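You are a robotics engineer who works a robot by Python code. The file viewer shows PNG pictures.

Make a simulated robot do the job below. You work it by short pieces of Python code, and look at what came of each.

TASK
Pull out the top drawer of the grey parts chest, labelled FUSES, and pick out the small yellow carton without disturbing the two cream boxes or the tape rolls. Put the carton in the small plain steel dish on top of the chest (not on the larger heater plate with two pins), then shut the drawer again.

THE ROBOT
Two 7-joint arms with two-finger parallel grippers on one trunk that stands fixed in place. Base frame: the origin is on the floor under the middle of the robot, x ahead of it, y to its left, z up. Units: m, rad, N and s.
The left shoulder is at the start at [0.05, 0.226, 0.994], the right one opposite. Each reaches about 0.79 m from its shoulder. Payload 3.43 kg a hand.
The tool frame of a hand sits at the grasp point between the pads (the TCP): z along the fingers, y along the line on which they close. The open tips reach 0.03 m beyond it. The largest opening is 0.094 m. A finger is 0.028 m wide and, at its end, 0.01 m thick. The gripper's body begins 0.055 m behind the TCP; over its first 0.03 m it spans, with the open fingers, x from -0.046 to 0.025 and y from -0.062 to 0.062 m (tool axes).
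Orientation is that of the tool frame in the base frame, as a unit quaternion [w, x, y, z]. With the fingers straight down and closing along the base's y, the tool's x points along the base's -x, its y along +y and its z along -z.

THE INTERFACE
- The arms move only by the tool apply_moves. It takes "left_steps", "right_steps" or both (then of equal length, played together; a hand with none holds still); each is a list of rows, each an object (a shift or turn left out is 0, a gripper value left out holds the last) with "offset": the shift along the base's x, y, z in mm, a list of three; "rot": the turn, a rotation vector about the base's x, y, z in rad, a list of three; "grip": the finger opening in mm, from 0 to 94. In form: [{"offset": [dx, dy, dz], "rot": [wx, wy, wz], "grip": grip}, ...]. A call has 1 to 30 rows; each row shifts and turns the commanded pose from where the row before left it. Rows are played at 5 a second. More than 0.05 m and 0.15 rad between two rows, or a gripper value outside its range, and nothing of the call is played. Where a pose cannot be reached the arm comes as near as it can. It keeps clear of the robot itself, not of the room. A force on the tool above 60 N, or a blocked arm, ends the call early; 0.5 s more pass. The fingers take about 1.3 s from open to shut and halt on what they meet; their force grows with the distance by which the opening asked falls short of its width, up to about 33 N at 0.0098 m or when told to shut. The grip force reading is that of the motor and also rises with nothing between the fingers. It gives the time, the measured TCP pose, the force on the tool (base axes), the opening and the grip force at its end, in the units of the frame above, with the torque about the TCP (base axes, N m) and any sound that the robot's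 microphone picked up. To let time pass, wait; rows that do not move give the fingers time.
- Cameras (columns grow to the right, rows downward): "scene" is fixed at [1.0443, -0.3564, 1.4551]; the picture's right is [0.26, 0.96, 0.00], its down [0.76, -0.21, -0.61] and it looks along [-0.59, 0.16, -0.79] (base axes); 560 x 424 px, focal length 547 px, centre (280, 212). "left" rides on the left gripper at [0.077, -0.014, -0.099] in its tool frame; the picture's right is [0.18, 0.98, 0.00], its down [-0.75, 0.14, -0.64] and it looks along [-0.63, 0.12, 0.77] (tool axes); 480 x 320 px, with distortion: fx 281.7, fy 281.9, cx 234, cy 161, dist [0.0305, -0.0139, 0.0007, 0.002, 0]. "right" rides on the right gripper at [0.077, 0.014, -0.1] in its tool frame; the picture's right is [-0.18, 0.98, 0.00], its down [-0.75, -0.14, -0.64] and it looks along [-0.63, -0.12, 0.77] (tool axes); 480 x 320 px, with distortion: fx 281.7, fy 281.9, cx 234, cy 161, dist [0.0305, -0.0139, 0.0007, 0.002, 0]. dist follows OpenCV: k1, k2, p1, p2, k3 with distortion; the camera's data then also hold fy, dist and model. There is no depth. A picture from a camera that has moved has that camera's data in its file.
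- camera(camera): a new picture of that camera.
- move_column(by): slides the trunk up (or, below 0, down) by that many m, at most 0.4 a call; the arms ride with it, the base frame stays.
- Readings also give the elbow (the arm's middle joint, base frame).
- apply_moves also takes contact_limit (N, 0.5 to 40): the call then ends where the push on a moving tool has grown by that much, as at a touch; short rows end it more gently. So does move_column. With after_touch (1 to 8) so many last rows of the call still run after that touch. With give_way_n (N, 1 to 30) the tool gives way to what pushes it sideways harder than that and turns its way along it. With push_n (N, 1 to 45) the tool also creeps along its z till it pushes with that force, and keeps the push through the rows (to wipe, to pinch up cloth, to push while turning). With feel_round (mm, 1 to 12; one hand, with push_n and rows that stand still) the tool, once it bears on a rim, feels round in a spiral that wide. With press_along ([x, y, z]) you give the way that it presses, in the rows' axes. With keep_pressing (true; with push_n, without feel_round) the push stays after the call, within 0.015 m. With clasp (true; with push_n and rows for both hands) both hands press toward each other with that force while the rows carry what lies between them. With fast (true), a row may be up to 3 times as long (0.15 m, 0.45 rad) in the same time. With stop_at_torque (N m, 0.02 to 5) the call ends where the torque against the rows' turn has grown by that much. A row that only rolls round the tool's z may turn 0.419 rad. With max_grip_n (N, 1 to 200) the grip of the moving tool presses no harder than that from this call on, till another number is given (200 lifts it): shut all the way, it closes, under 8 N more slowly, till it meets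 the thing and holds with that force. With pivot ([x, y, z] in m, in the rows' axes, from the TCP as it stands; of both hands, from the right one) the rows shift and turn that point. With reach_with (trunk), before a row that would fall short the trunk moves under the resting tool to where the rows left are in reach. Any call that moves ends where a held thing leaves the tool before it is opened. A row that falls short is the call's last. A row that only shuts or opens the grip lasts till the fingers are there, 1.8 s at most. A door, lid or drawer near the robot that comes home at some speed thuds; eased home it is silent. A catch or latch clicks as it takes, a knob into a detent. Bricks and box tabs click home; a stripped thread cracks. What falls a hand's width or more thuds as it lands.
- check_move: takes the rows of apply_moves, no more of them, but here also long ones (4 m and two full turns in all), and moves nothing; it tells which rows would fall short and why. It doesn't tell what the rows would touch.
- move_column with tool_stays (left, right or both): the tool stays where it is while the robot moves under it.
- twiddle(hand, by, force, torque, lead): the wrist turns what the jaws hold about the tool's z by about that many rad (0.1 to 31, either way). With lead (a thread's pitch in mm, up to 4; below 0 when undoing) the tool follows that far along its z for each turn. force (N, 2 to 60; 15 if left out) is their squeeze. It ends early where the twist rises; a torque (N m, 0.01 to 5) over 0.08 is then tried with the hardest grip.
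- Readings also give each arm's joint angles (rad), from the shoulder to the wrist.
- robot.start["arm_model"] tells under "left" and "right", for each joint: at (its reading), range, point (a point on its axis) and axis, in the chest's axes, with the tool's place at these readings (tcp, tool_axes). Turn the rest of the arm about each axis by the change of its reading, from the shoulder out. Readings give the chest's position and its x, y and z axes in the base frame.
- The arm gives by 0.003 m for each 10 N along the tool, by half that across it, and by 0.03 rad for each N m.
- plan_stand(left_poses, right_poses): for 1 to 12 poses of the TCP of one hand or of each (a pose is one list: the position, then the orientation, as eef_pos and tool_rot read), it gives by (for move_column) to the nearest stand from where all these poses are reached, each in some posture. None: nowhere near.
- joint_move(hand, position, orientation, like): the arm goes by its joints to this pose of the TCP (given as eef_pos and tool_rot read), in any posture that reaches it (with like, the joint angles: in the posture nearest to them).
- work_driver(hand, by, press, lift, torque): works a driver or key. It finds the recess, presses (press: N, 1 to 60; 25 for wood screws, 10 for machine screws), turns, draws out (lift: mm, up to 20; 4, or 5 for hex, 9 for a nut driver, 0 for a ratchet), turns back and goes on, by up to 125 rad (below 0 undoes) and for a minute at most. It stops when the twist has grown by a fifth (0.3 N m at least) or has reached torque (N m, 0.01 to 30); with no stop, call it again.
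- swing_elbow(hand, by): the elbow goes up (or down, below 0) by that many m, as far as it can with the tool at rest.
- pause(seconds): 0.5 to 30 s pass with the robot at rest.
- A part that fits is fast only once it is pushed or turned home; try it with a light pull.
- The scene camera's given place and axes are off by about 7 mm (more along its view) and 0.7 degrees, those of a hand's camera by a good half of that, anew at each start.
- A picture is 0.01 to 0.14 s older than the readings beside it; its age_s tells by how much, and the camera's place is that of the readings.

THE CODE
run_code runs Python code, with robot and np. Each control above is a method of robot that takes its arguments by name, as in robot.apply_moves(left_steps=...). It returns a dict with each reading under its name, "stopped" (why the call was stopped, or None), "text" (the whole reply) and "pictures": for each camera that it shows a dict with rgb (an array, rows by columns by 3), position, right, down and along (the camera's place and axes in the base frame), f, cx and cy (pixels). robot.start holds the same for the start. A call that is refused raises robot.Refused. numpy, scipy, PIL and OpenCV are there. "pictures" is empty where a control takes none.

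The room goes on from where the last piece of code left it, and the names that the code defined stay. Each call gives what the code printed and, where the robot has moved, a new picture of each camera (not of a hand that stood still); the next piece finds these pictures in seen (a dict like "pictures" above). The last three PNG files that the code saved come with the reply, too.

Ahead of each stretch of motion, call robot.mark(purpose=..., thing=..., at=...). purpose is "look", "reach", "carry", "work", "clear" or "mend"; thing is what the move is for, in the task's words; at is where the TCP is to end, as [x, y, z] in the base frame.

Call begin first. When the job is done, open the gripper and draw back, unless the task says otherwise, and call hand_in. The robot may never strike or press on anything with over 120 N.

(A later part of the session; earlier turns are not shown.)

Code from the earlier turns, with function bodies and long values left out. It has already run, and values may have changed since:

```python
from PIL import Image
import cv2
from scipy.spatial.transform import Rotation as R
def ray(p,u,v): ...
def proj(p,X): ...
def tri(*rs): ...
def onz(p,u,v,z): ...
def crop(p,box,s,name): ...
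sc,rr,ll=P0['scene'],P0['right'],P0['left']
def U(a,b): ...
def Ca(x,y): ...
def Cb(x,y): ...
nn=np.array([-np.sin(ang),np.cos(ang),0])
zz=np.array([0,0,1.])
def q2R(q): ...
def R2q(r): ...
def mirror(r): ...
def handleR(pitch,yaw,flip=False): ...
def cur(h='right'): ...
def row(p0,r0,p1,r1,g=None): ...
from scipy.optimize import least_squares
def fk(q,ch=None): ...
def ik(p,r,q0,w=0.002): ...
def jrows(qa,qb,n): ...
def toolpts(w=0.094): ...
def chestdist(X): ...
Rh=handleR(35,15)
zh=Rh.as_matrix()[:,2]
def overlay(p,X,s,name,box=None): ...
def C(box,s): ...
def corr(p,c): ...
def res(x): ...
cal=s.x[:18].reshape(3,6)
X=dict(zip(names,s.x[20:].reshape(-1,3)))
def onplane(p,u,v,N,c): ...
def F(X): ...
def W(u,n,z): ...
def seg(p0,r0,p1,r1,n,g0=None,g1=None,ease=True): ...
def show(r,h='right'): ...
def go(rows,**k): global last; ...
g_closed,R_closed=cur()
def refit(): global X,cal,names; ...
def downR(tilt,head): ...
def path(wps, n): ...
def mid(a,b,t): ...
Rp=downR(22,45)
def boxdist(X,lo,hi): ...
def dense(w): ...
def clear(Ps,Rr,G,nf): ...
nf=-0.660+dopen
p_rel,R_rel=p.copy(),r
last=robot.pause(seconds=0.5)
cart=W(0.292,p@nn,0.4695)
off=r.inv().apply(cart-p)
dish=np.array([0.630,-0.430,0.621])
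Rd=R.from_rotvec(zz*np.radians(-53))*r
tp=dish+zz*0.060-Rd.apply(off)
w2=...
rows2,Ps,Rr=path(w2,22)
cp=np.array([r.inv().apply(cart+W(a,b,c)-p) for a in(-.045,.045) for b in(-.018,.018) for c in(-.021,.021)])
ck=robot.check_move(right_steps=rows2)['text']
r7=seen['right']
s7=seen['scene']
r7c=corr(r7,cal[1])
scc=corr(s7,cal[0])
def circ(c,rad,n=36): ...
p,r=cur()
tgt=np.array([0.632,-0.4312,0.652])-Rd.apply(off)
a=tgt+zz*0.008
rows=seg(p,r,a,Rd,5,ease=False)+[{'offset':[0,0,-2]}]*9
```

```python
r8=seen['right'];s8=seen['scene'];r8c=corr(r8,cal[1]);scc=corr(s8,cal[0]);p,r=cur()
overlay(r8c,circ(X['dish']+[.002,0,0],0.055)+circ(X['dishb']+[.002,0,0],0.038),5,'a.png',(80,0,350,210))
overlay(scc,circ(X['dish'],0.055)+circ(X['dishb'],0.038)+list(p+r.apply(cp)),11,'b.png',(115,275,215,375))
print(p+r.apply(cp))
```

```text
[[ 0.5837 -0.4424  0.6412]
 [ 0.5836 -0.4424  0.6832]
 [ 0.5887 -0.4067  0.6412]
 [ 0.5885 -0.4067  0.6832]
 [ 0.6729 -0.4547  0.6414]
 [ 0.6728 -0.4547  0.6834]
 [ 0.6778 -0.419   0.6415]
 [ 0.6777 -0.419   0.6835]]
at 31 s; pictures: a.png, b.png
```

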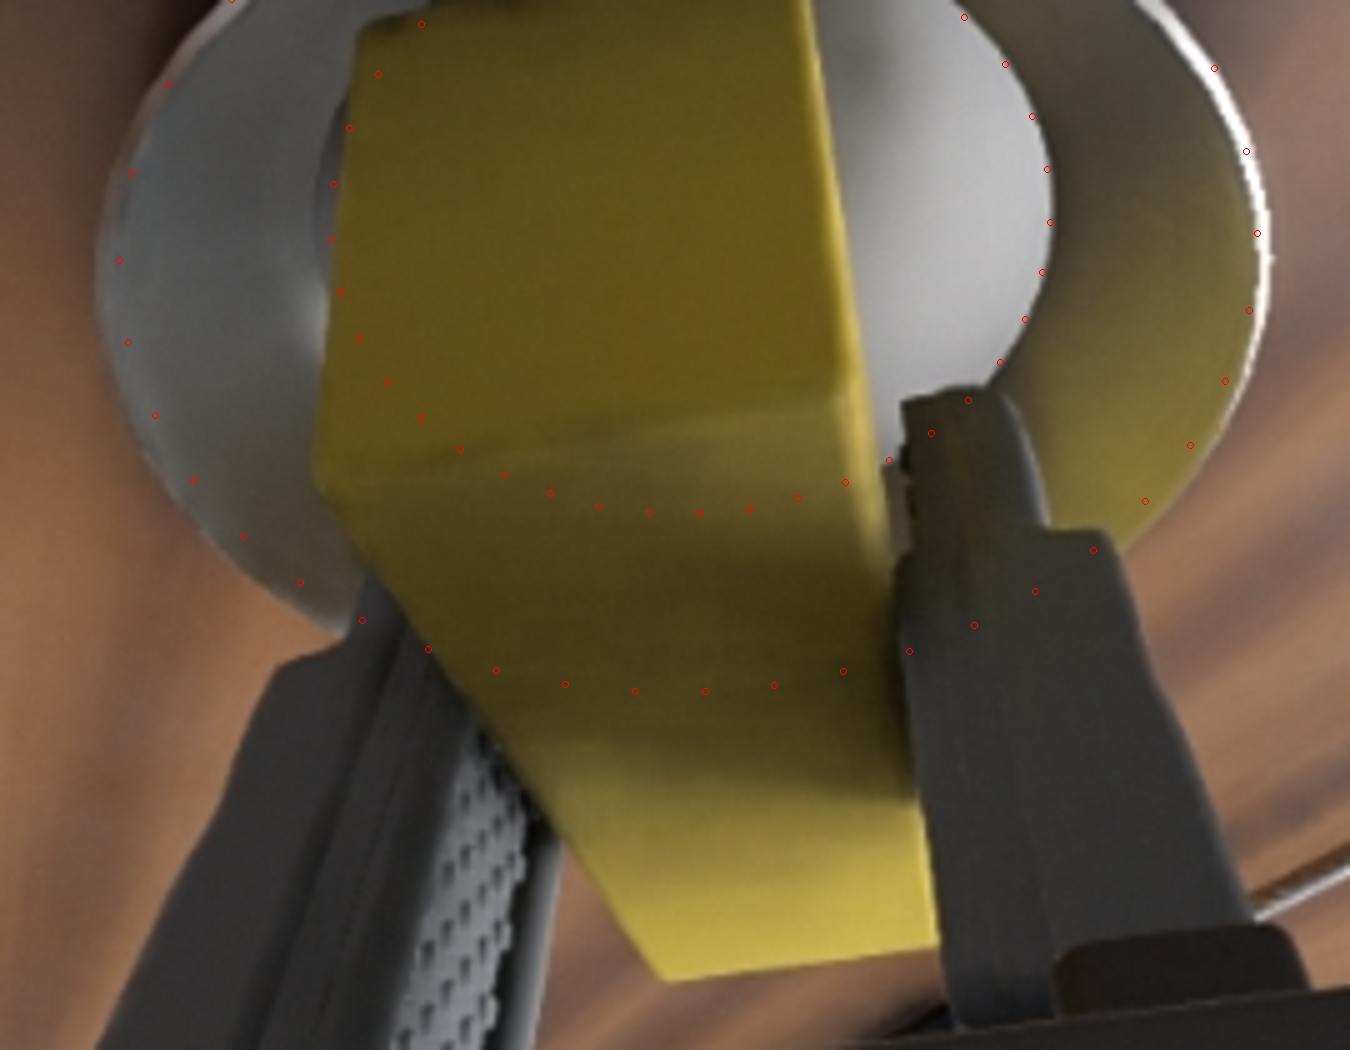

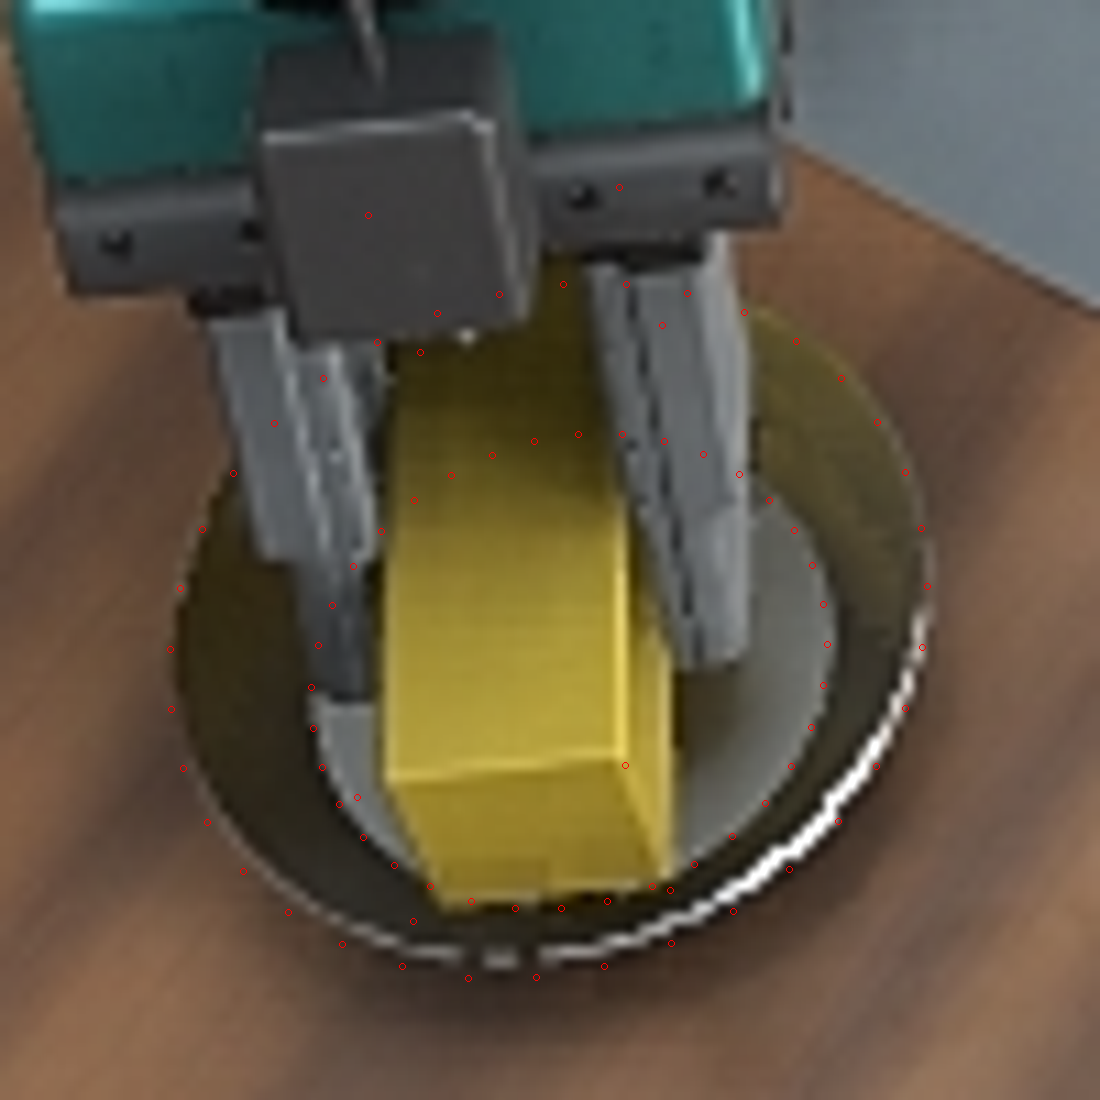

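```python
go([{'offset':[0.4,-0.2,-2]}]*2+[{'offset':[0,0,-1.5]}]*9,contact_limit=4.0)
```

```text
stopped: stopped in row 3 (right hand): the force on the tool changed by as much as was asked; the commanded pose now lies on the row's line, as far along as the tool got t 32.3 pos [0.6267, -0.431, 0.6808] unz [ 0.1384 -0.7479  0.6808] F(unz) [-0.1  0.5  1.2] T [0.01, -0.02, -0.04] open 0.0382 ff 9.8 q [1.183, 0.77, -1.29, 0.86, 1.269, -1.019, 0.241] chest [-0.0002, 0.0004, 0.995]
    ["right joints allow a turn about the tool's z of: [2.793, -3.142]", "stopped in row 3 (right hand): the force on the tool changed by as much as was asked; the commanded pose now lies on the row's line, as far along as the tool got"]
at 32 s; pictures: scene
```

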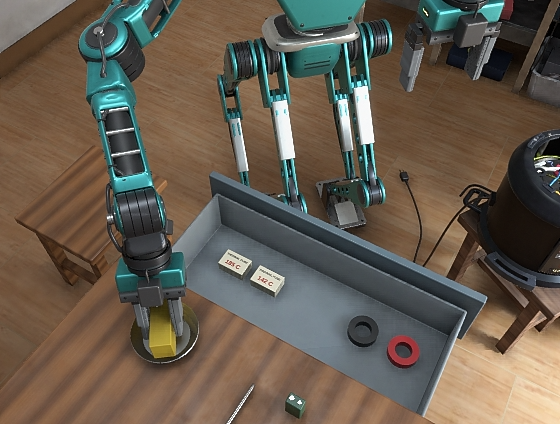

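```python
r9=robot.camera(camera='right')['pictures']['right'];s9=seen['scene']
c8=C((80,0),5);cs=C((115,275),11)
rim7=[(155,0),(113,150),(128,260),(205,412),(335,525),(1153,0),(1194,150),(1178,270),(1140,360),(1055,460)]
rim8=[(218,0),(152,90),(97,260),(112,370),(190,520),(330,630),(1162,0),(1235,100),(1271,250),(1248,380),(1200,470),(1130,550)]
bot7=[(330,5),(311,110),(330,205),(975,10),(1001,120),(970,250),(875,355)]
bot8=[(340,110),(316,210),(960,5),(1030,100),(1054,200),(1030,320),(990,385)]
c0=lambda x,y:U(x,y)
rims=[(178,650),(205,510),(232,850),(350,935),(520,968),(700,915),(840,810),(928,620),(905,465),(800,335)]
bots=[(310,700),(345,810),(480,900),(700,860),(800,760),(830,640),(795,530)]
for nm,a7,a8,as_ in[('rim',rim7,rim8,rims),('bot',bot7,bot8,bots)]:
    def f(x):
        o=[]
        for cam,cf,pp,wt in[(r7c,c8,a7,1),(r8c,c8,a8,1)]:
            o+=[np.linalg.norm(onz(cam,*cf(*a),x[2])[:2]-x[:2])-x[3] for a in pp]
        o+=[np.linalg.norm(onz(scc,*cs(*a),x[2])[:2]-x[:2]-x[4:6])-x[3] for a in as_]
        return np.r_[o,x[4:6]*0.2]
    s=least_squares(f,[.63,-.43,.63,.05,0,0]);print(nm,s.x,np.abs(s.fun).max())
p,r=cur();r9c=corr(r9,cal[1]);yv=r.as_matrix()[:,1]
for nm,a in[('near bottom',(358,28)),('near top',(312,482)),('far top',(665,983))]:
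    print(nm,onplane(r9c,*c8(*a),yv,p@yv-0.0168))
crop(r9,(80,0,350,210),4,'a.png');crop(s9,(115,275,215,375),10,'b.png')
```

```text
rim [ 0.6295 -0.43    0.6427  0.0545  0.0015  0.0009] 0.0011377933190386824
bot [ 0.6293 -0.4298  0.6236  0.038   0.0015  0.0006] 0.0009413187806026485
near bottom [ 0.5846 -0.4421  0.6393]
near top [ 0.5839 -0.4421  0.6837]
far top [ 0.6726 -0.4542  0.6828]
at 32 s; pictures: a.png, b.png
```

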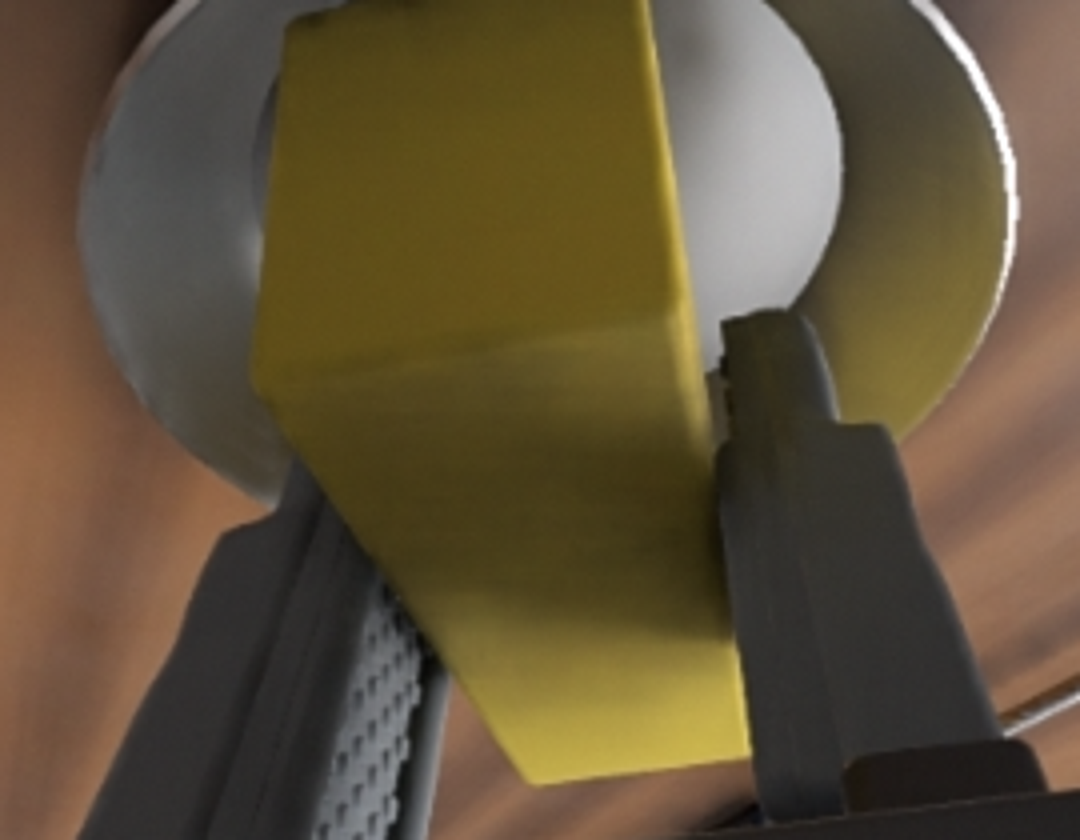

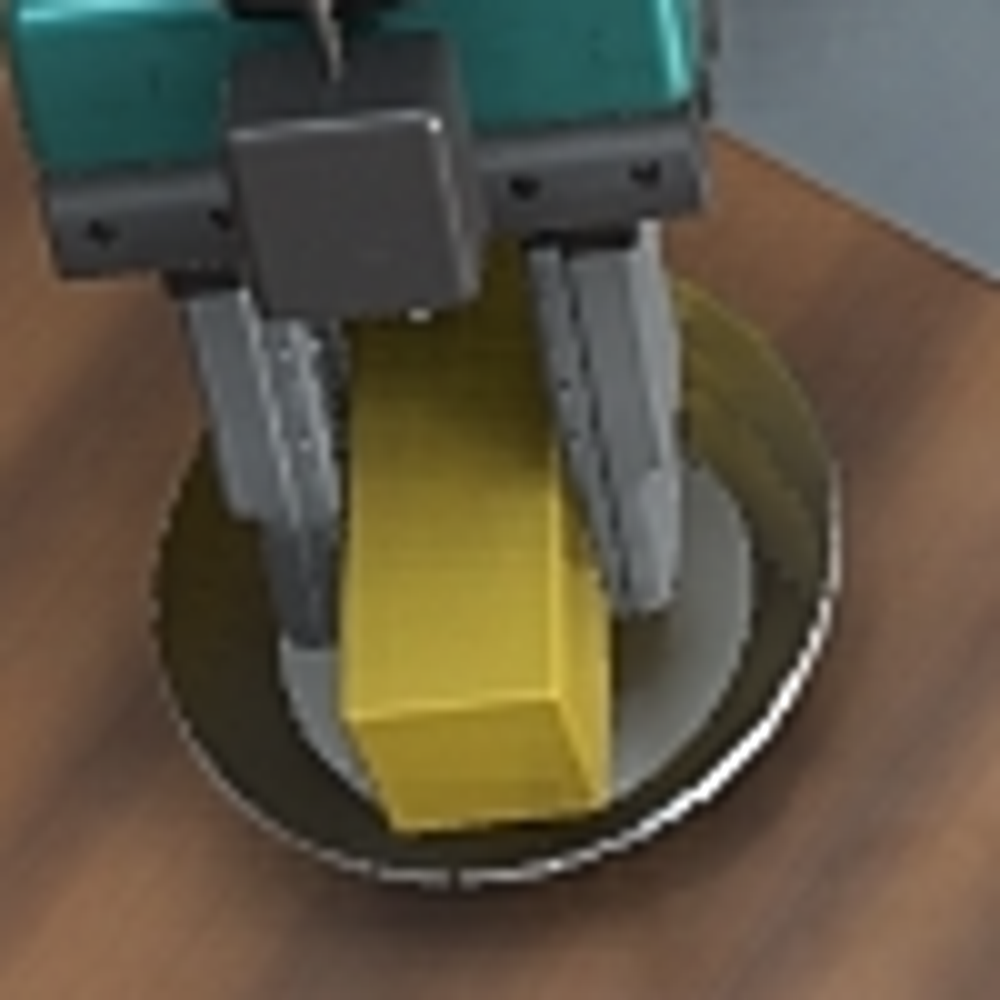

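```python
p,r=cur()
gh=p_rel+zz*0.002;n1=gh@nn
w3=[(p,r,56),(p+zz*0.03,r,56),(p+zz*0.06,r,56),(W(0.17,-0.66,0.755),mid(r,Rp,0.35),50),(W(0.235,-0.50,0.715),Rp,40),(W(0.26,n1-0.06,0.67),mid(Rh,Rp,0.75),30),(W(0.26,n1+0.022,0.61),mid(Rh,Rp,0.3),28),(gh-zh*0.044,Rh,28),(gh-zh*0.03,Rh,28)]
rows3,Ps,Rr=path(w3,28)
cl=clear(Ps[1:],Rr[1:],[x['grip'] for x in rows3],nf);print(cl)
ck=robot.check_move(right_steps=rows3+[row(w3[-1][0],Rh,gh,Rh),row(gh,Rh,g_closed-nn*0.004,Rh)])['text'];print(ck)
assert 'every row' in ck and cl.min()>5
robot.mark(purpose='clear',thing='small yellow carton',at=(p+zz*0.06).tolist())
go([{'grip':56}])
robot.mark(purpose='reach',thing='handle of the top drawer labelled FUSES',at=gh.tolist())
go(rows3)
```

```text
max step 32.6 0.132
[[252 259 268 280 284 279 267 254 242 219 194 168 143 119  98  77  61  46  37  34  31  32  33  37  39  41  39  30]
 [342 350 360 373 377 372 361 348 332 310 286 262 237 213 190 167 144 123 105  90  77  66  52  38  27  22  18  10]
 [ 30  42  57  76  84  89  93  95  95  92  91  96 108 127 149 173 196 219 241 263 281 292 297 301 304 305 303 294]]
every row is in reach
stopped: None t 33.1 pos [0.6267, -0.4316, 0.68] unz [ 0.138  -0.7483  0.68  ] F(unz) [-0.4 -0.4  0.6] T [0.03, 0.02, -0.03] open 0.056 ff 0.1 q [1.182, 0.768, -1.29, 0.86, 1.264, -1.018, 0.253] chest [-0.0001, 0.0004, 0.9951]
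    ["right joints allow a turn about the tool's z of: [2.793, -3.142]"]
stopped: None t 39.2 pos [0.4161, -0.0383, 0.5301] unz [ 0.2671 -0.3213  0.5301] F(unz) [0.1 0.  0.1] T [0.02, 0.0, -0.01] open 0.0289 ff 0.1 q [0.833, 0.047, -1.963, 1.325, 0.038, -1.677, 0.869] chest [-0.0001, 0.0004, 0.9957]
    ["right joints allow a turn about the tool's z of: [2.618, -4.189]"]
at 39 s; pictures: scene, right
```

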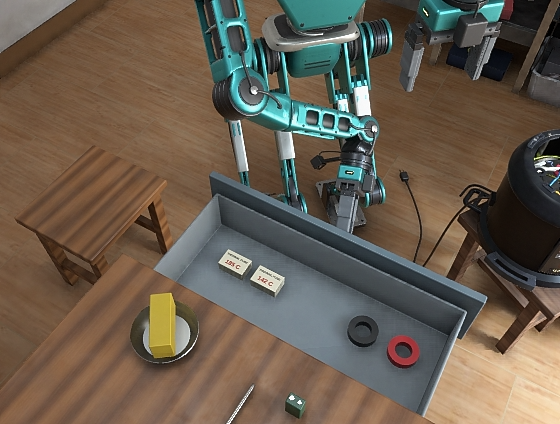

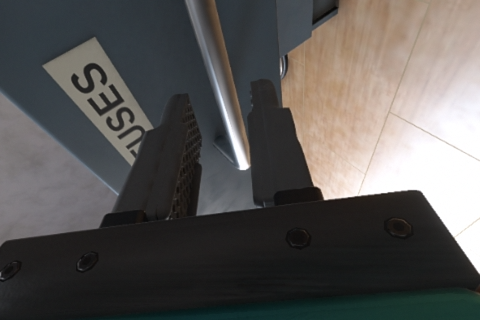

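```python
p,r=cur();gh=p_rel+zz*0.0015
go(seg(p,r,gh,Rh,4,28,24)+[{'grip':0}],max_grip_n=200)
assert last['stopped'] is None and 0.008<last['right_opening']<0.016
p,r=cur();home=g_closed+zz*0.001
robot.mark(purpose='work',thing='top drawer labelled FUSES',at=home.tolist())
go(seg(p,Rh,home+nn*0.015,Rh,20))
if last['stopped'] is None:
    go([{'offset':(-nn*2.5).tolist()}]*9,contact_limit=8)
print(F(g_closed))
```

```text
stopped: None t 40.8 pos [0.4374, -0.0484, 0.5159] unz [ 0.2751 -0.3435  0.5159] F(unz) [-0.7  2.   0.5] T [0.02, -0.07, -0.05] open 0.0118 ff 32.5 q [0.845, 0.042, -1.976, 1.232, 0.065, -1.583, 0.869] chest [0.0006, -0.0006, 0.9934]
    ["right joints allow a turn about the tool's z of: [2.618, -4.189]"]
stopped: None t 45.1 pos [0.6176, -0.2282, 0.5168] unz [ 0.2753 -0.5981  0.5168] F(unz) [ 4.8  1.7 -0.8] T [0.22, 0.09, -0.09] open 0.0116 ff 33.5 q [0.986, 0.232, -1.93, 0.764, 0.14, -0.892, 0.707] chest [0.0011, -0.0004, 0.9943]
    ["right joints allow a turn about the tool's z of: [2.967, -4.014]"]
stopped: stopped in row 9 (right hand): the force on the tool changed by as much as was asked; the commanded pose now lies on the row's line, as far along as the tool got t 47.3 pos [0.6262, -0.2387, 0.5157] unz [ 0.274  -0.6116  0.5157] F(unz) [2.5 0.8 0. ] T [-0.03, -0.05, -0.08] open 0.0116 ff 33.0 q [0.981, 0.218, -1.916, 0.688, 0.147, -0.831, 0.686] chest [0.001, -0.0004, 0.9943]
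    ["right joints allow a turn about the tool's z of: [2.967, -3.84]", 'heard: thud', "stopped in row 9 (right hand): the force on the tool changed by as much as was asked; the commanded pose now lies on the row's line, as far along as the tool got"]
[ 0.273  -0.6141  0.5148]
at 47 s; pictures: scene, right
```

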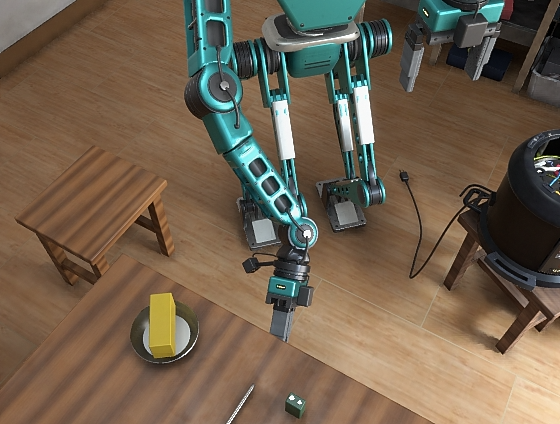

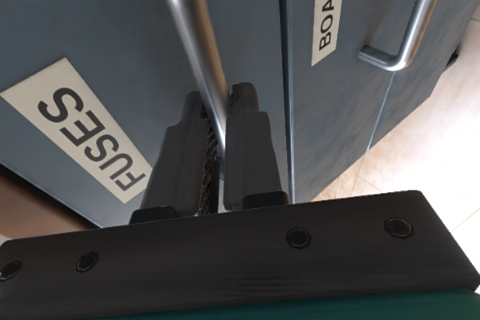

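```python
l10=robot.camera(camera='left')['pictures']['left']
def side(a,b,box,s,name):
    A=Image.fromarray(a['rgb']).crop(box);B=Image.fromarray(b['rgb']).crop(box)
    im=Image.new('RGB',(A.width*2,A.height));im.paste(A,(0,0));im.paste(B,(A.width,0));im.resize((im.width*s,im.height*s),Image.BICUBIC).save(name)
side(ll,l10,(0,0,200,200),4,'a.png')
def shift(a,b,box):
    x0,y0,x1,y1=box;f=lambda p:cv2.resize(cv2.cvtColor(p['rgb'],cv2.COLOR_RGB2GRAY),None,fx=8,fy=8,interpolation=cv2.INTER_CUBIC)
    m=cv2.matchTemplate(f(b)[(y0-5)*8:(y1+5)*8,(x0-5)*8:(x1+5)*8],f(a)[y0*8:y1*8,x0*8:x1*8],cv2.TM_CCOEFF_NORMED)
    _,v,_,l=cv2.minMaxLoc(m);return np.array(l)/8-5,round(v,2)
print('FUSES',shift(ll,l10,(22,46,66,84)),'BOARDS',shift(ll,l10,(70,20,102,45)),'corner',shift(ll,l10,(140,178,170,200)))
print('px per mm',proj(ll,X['lab3']+nn*.001)-proj(ll,X['lab3']))
```

```text
FUSES (array([-0.125,  0.   ]), 0.99) BOARDS (array([4.875, 5.   ]), 0.31) corner (array([0.   , 0.125]), 1.0)
px per mm [[ 0.3208 -0.2709]]
at 47 s; pictures: a.png
```

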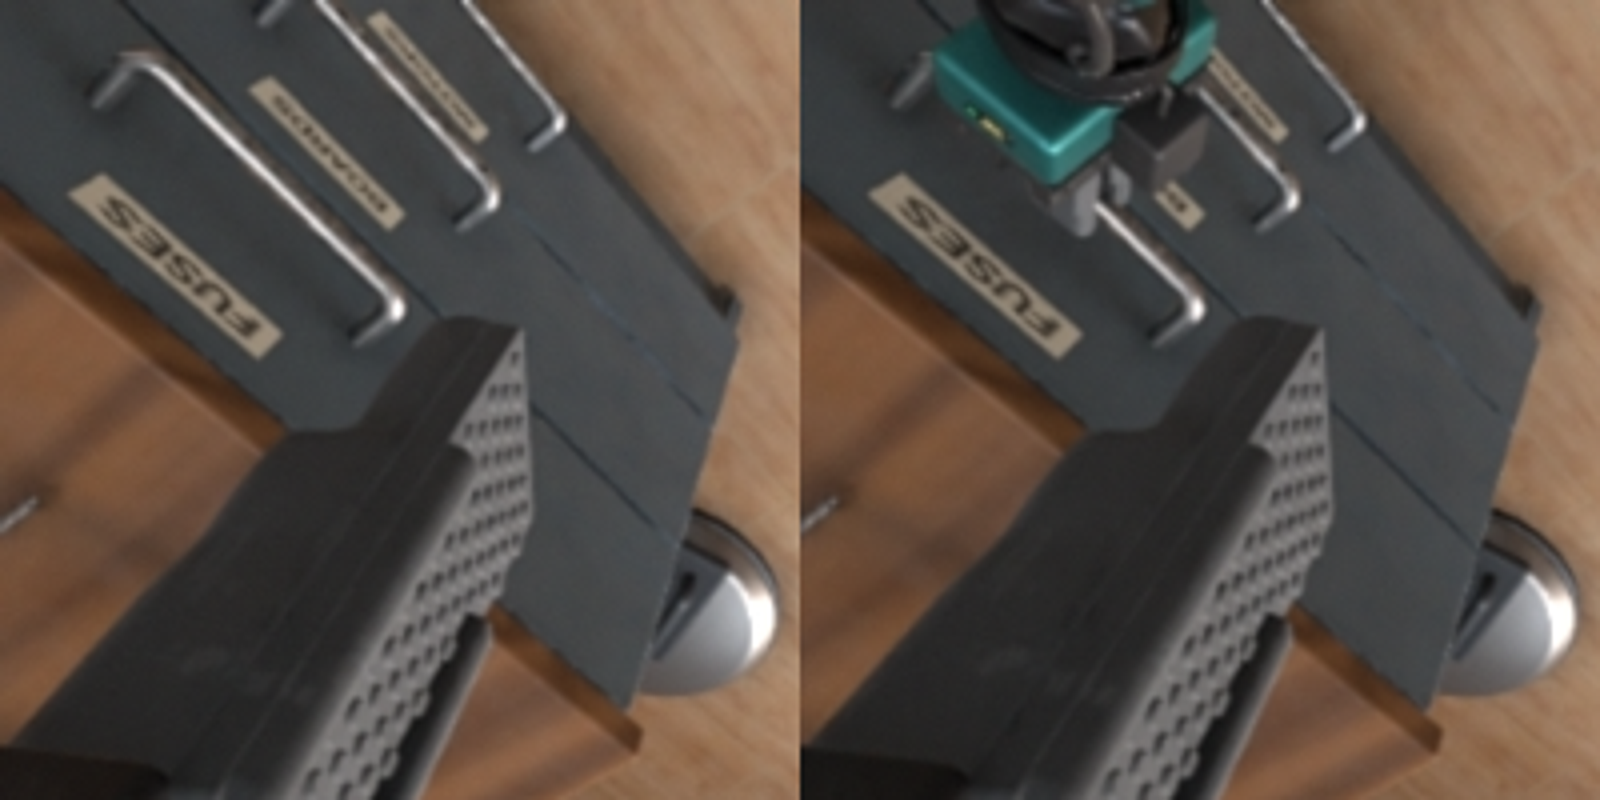

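```python
p,r=cur();end=p-zh*0.15+zz*0.03
rows4,Ps,Rr=path([(p,Rh,26),(p-zh*0.018,Rh,26),(p-zh*0.04,Rh,34),(end,Rh,94)],10)
print(clear(Ps[1:],Rr[1:],[x['grip'] for x in rows4],-0.660))
ck=robot.check_move(right_steps=rows4)['text'];print(ck);assert 'every row' in ck
robot.mark(purpose='clear',thing='handle of the top drawer labelled FUSES',at=end.tolist())
go([{'grip':26}]+rows4)
l11=robot.camera(camera='left')['pictures']['left'];s11=robot.camera(camera='scene')['pictures']['scene']
print('FUSES',shift(ll,l11,(22,46,66,84)),'BOARDS',shift(ll,l11,(70,20,102,55)))
side(sc,s11,(110,250,320,424),4,'a.png');side(ll,l11,(0,0,200,200),4,'b.png')
```

```text
max step 22.9 0.0
[[ 15  26  38  51  64  78  93 108 120 128]
 [  6   7  21  40  62  83 103 119 132 140]
 [ 10  21  33  46  59  72  83  93 101 107]]
every row is in reach
stopped: None t 50.1 pos [0.5155, -0.1834, 0.6312] unz [ 0.2348 -0.4942  0.6312] F(unz) [-0.   0.1  1.5] T [-0.04, 0.0, -0.03] open 0.0938 ff 0.0 q [1.141, 0.518, -1.892, 1.674, 0.15, -1.496, 0.682] chest [-0.0005, -0.0002, 0.9948]
    ["right joints allow a turn about the tool's z of: [3.491, -4.189]"]
FUSES (array([0., 0.]), 1.0) BOARDS (array([0., 0.]), 1.0)
at 50 s; pictures: scene, right, a.png, b.png
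```

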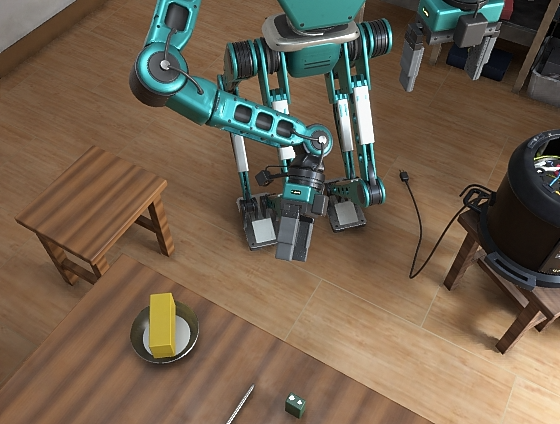

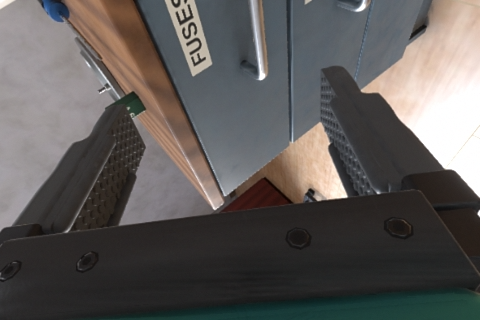

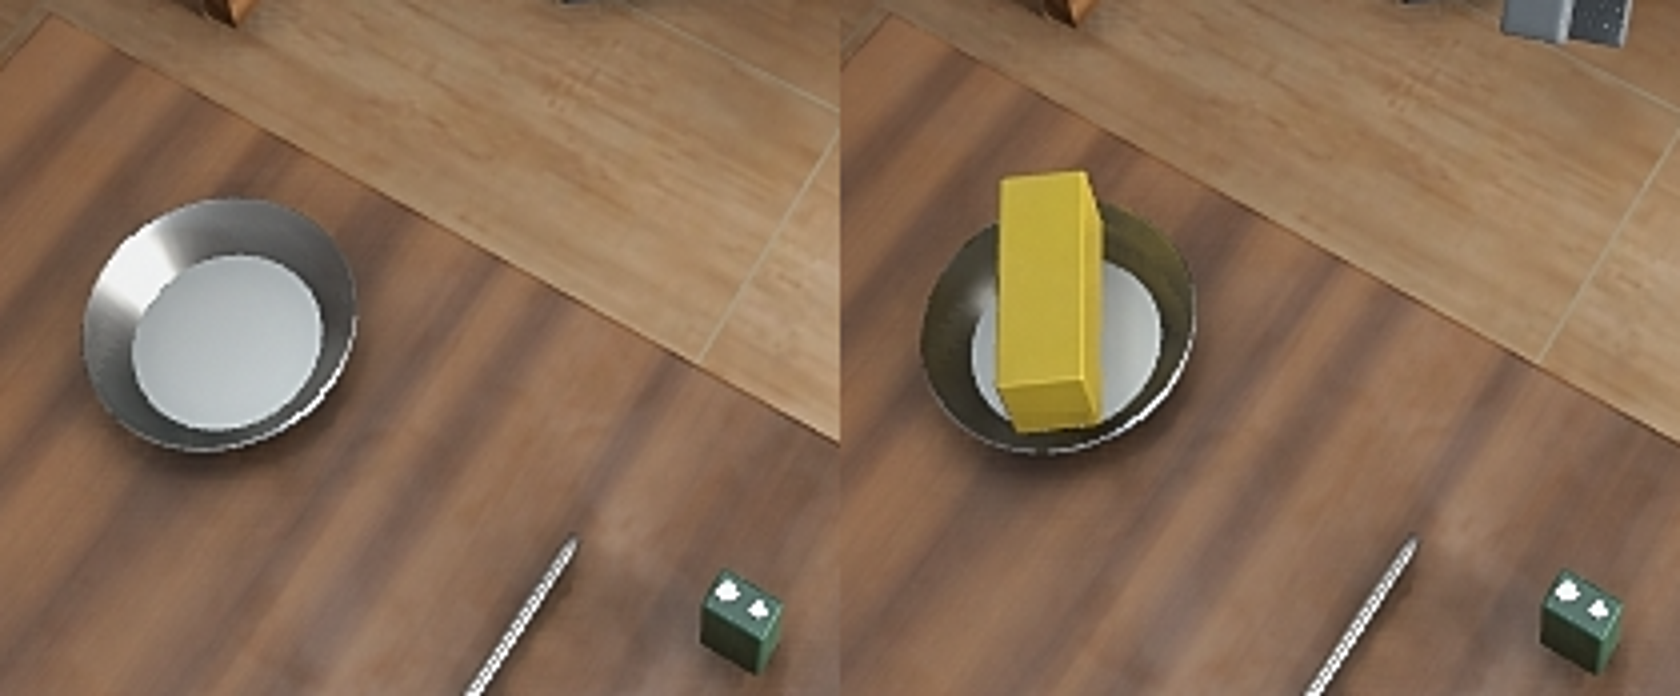

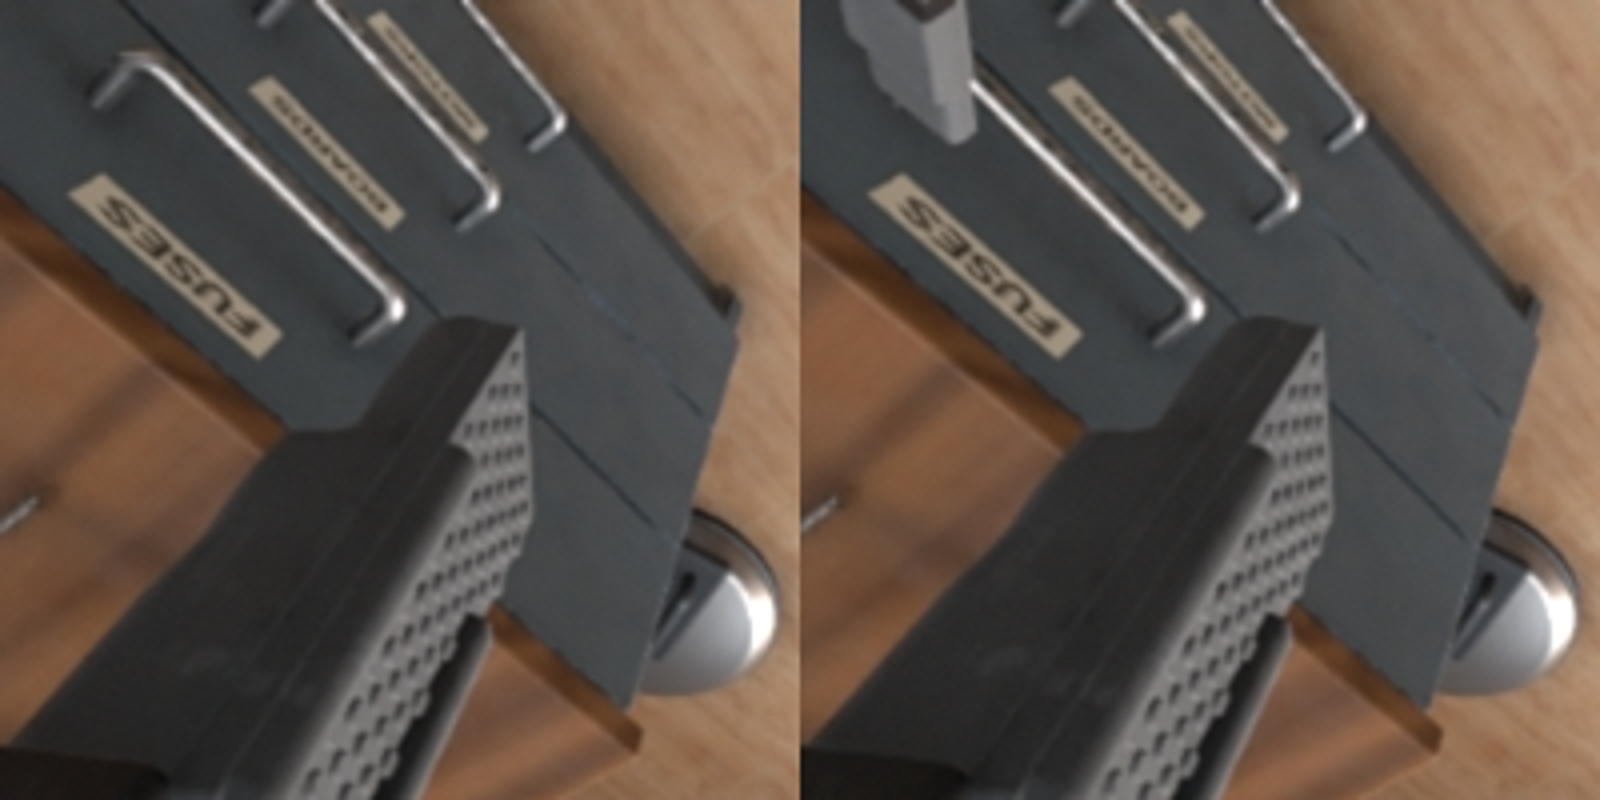

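Request:
hand_in()

```text
Handed in.
```

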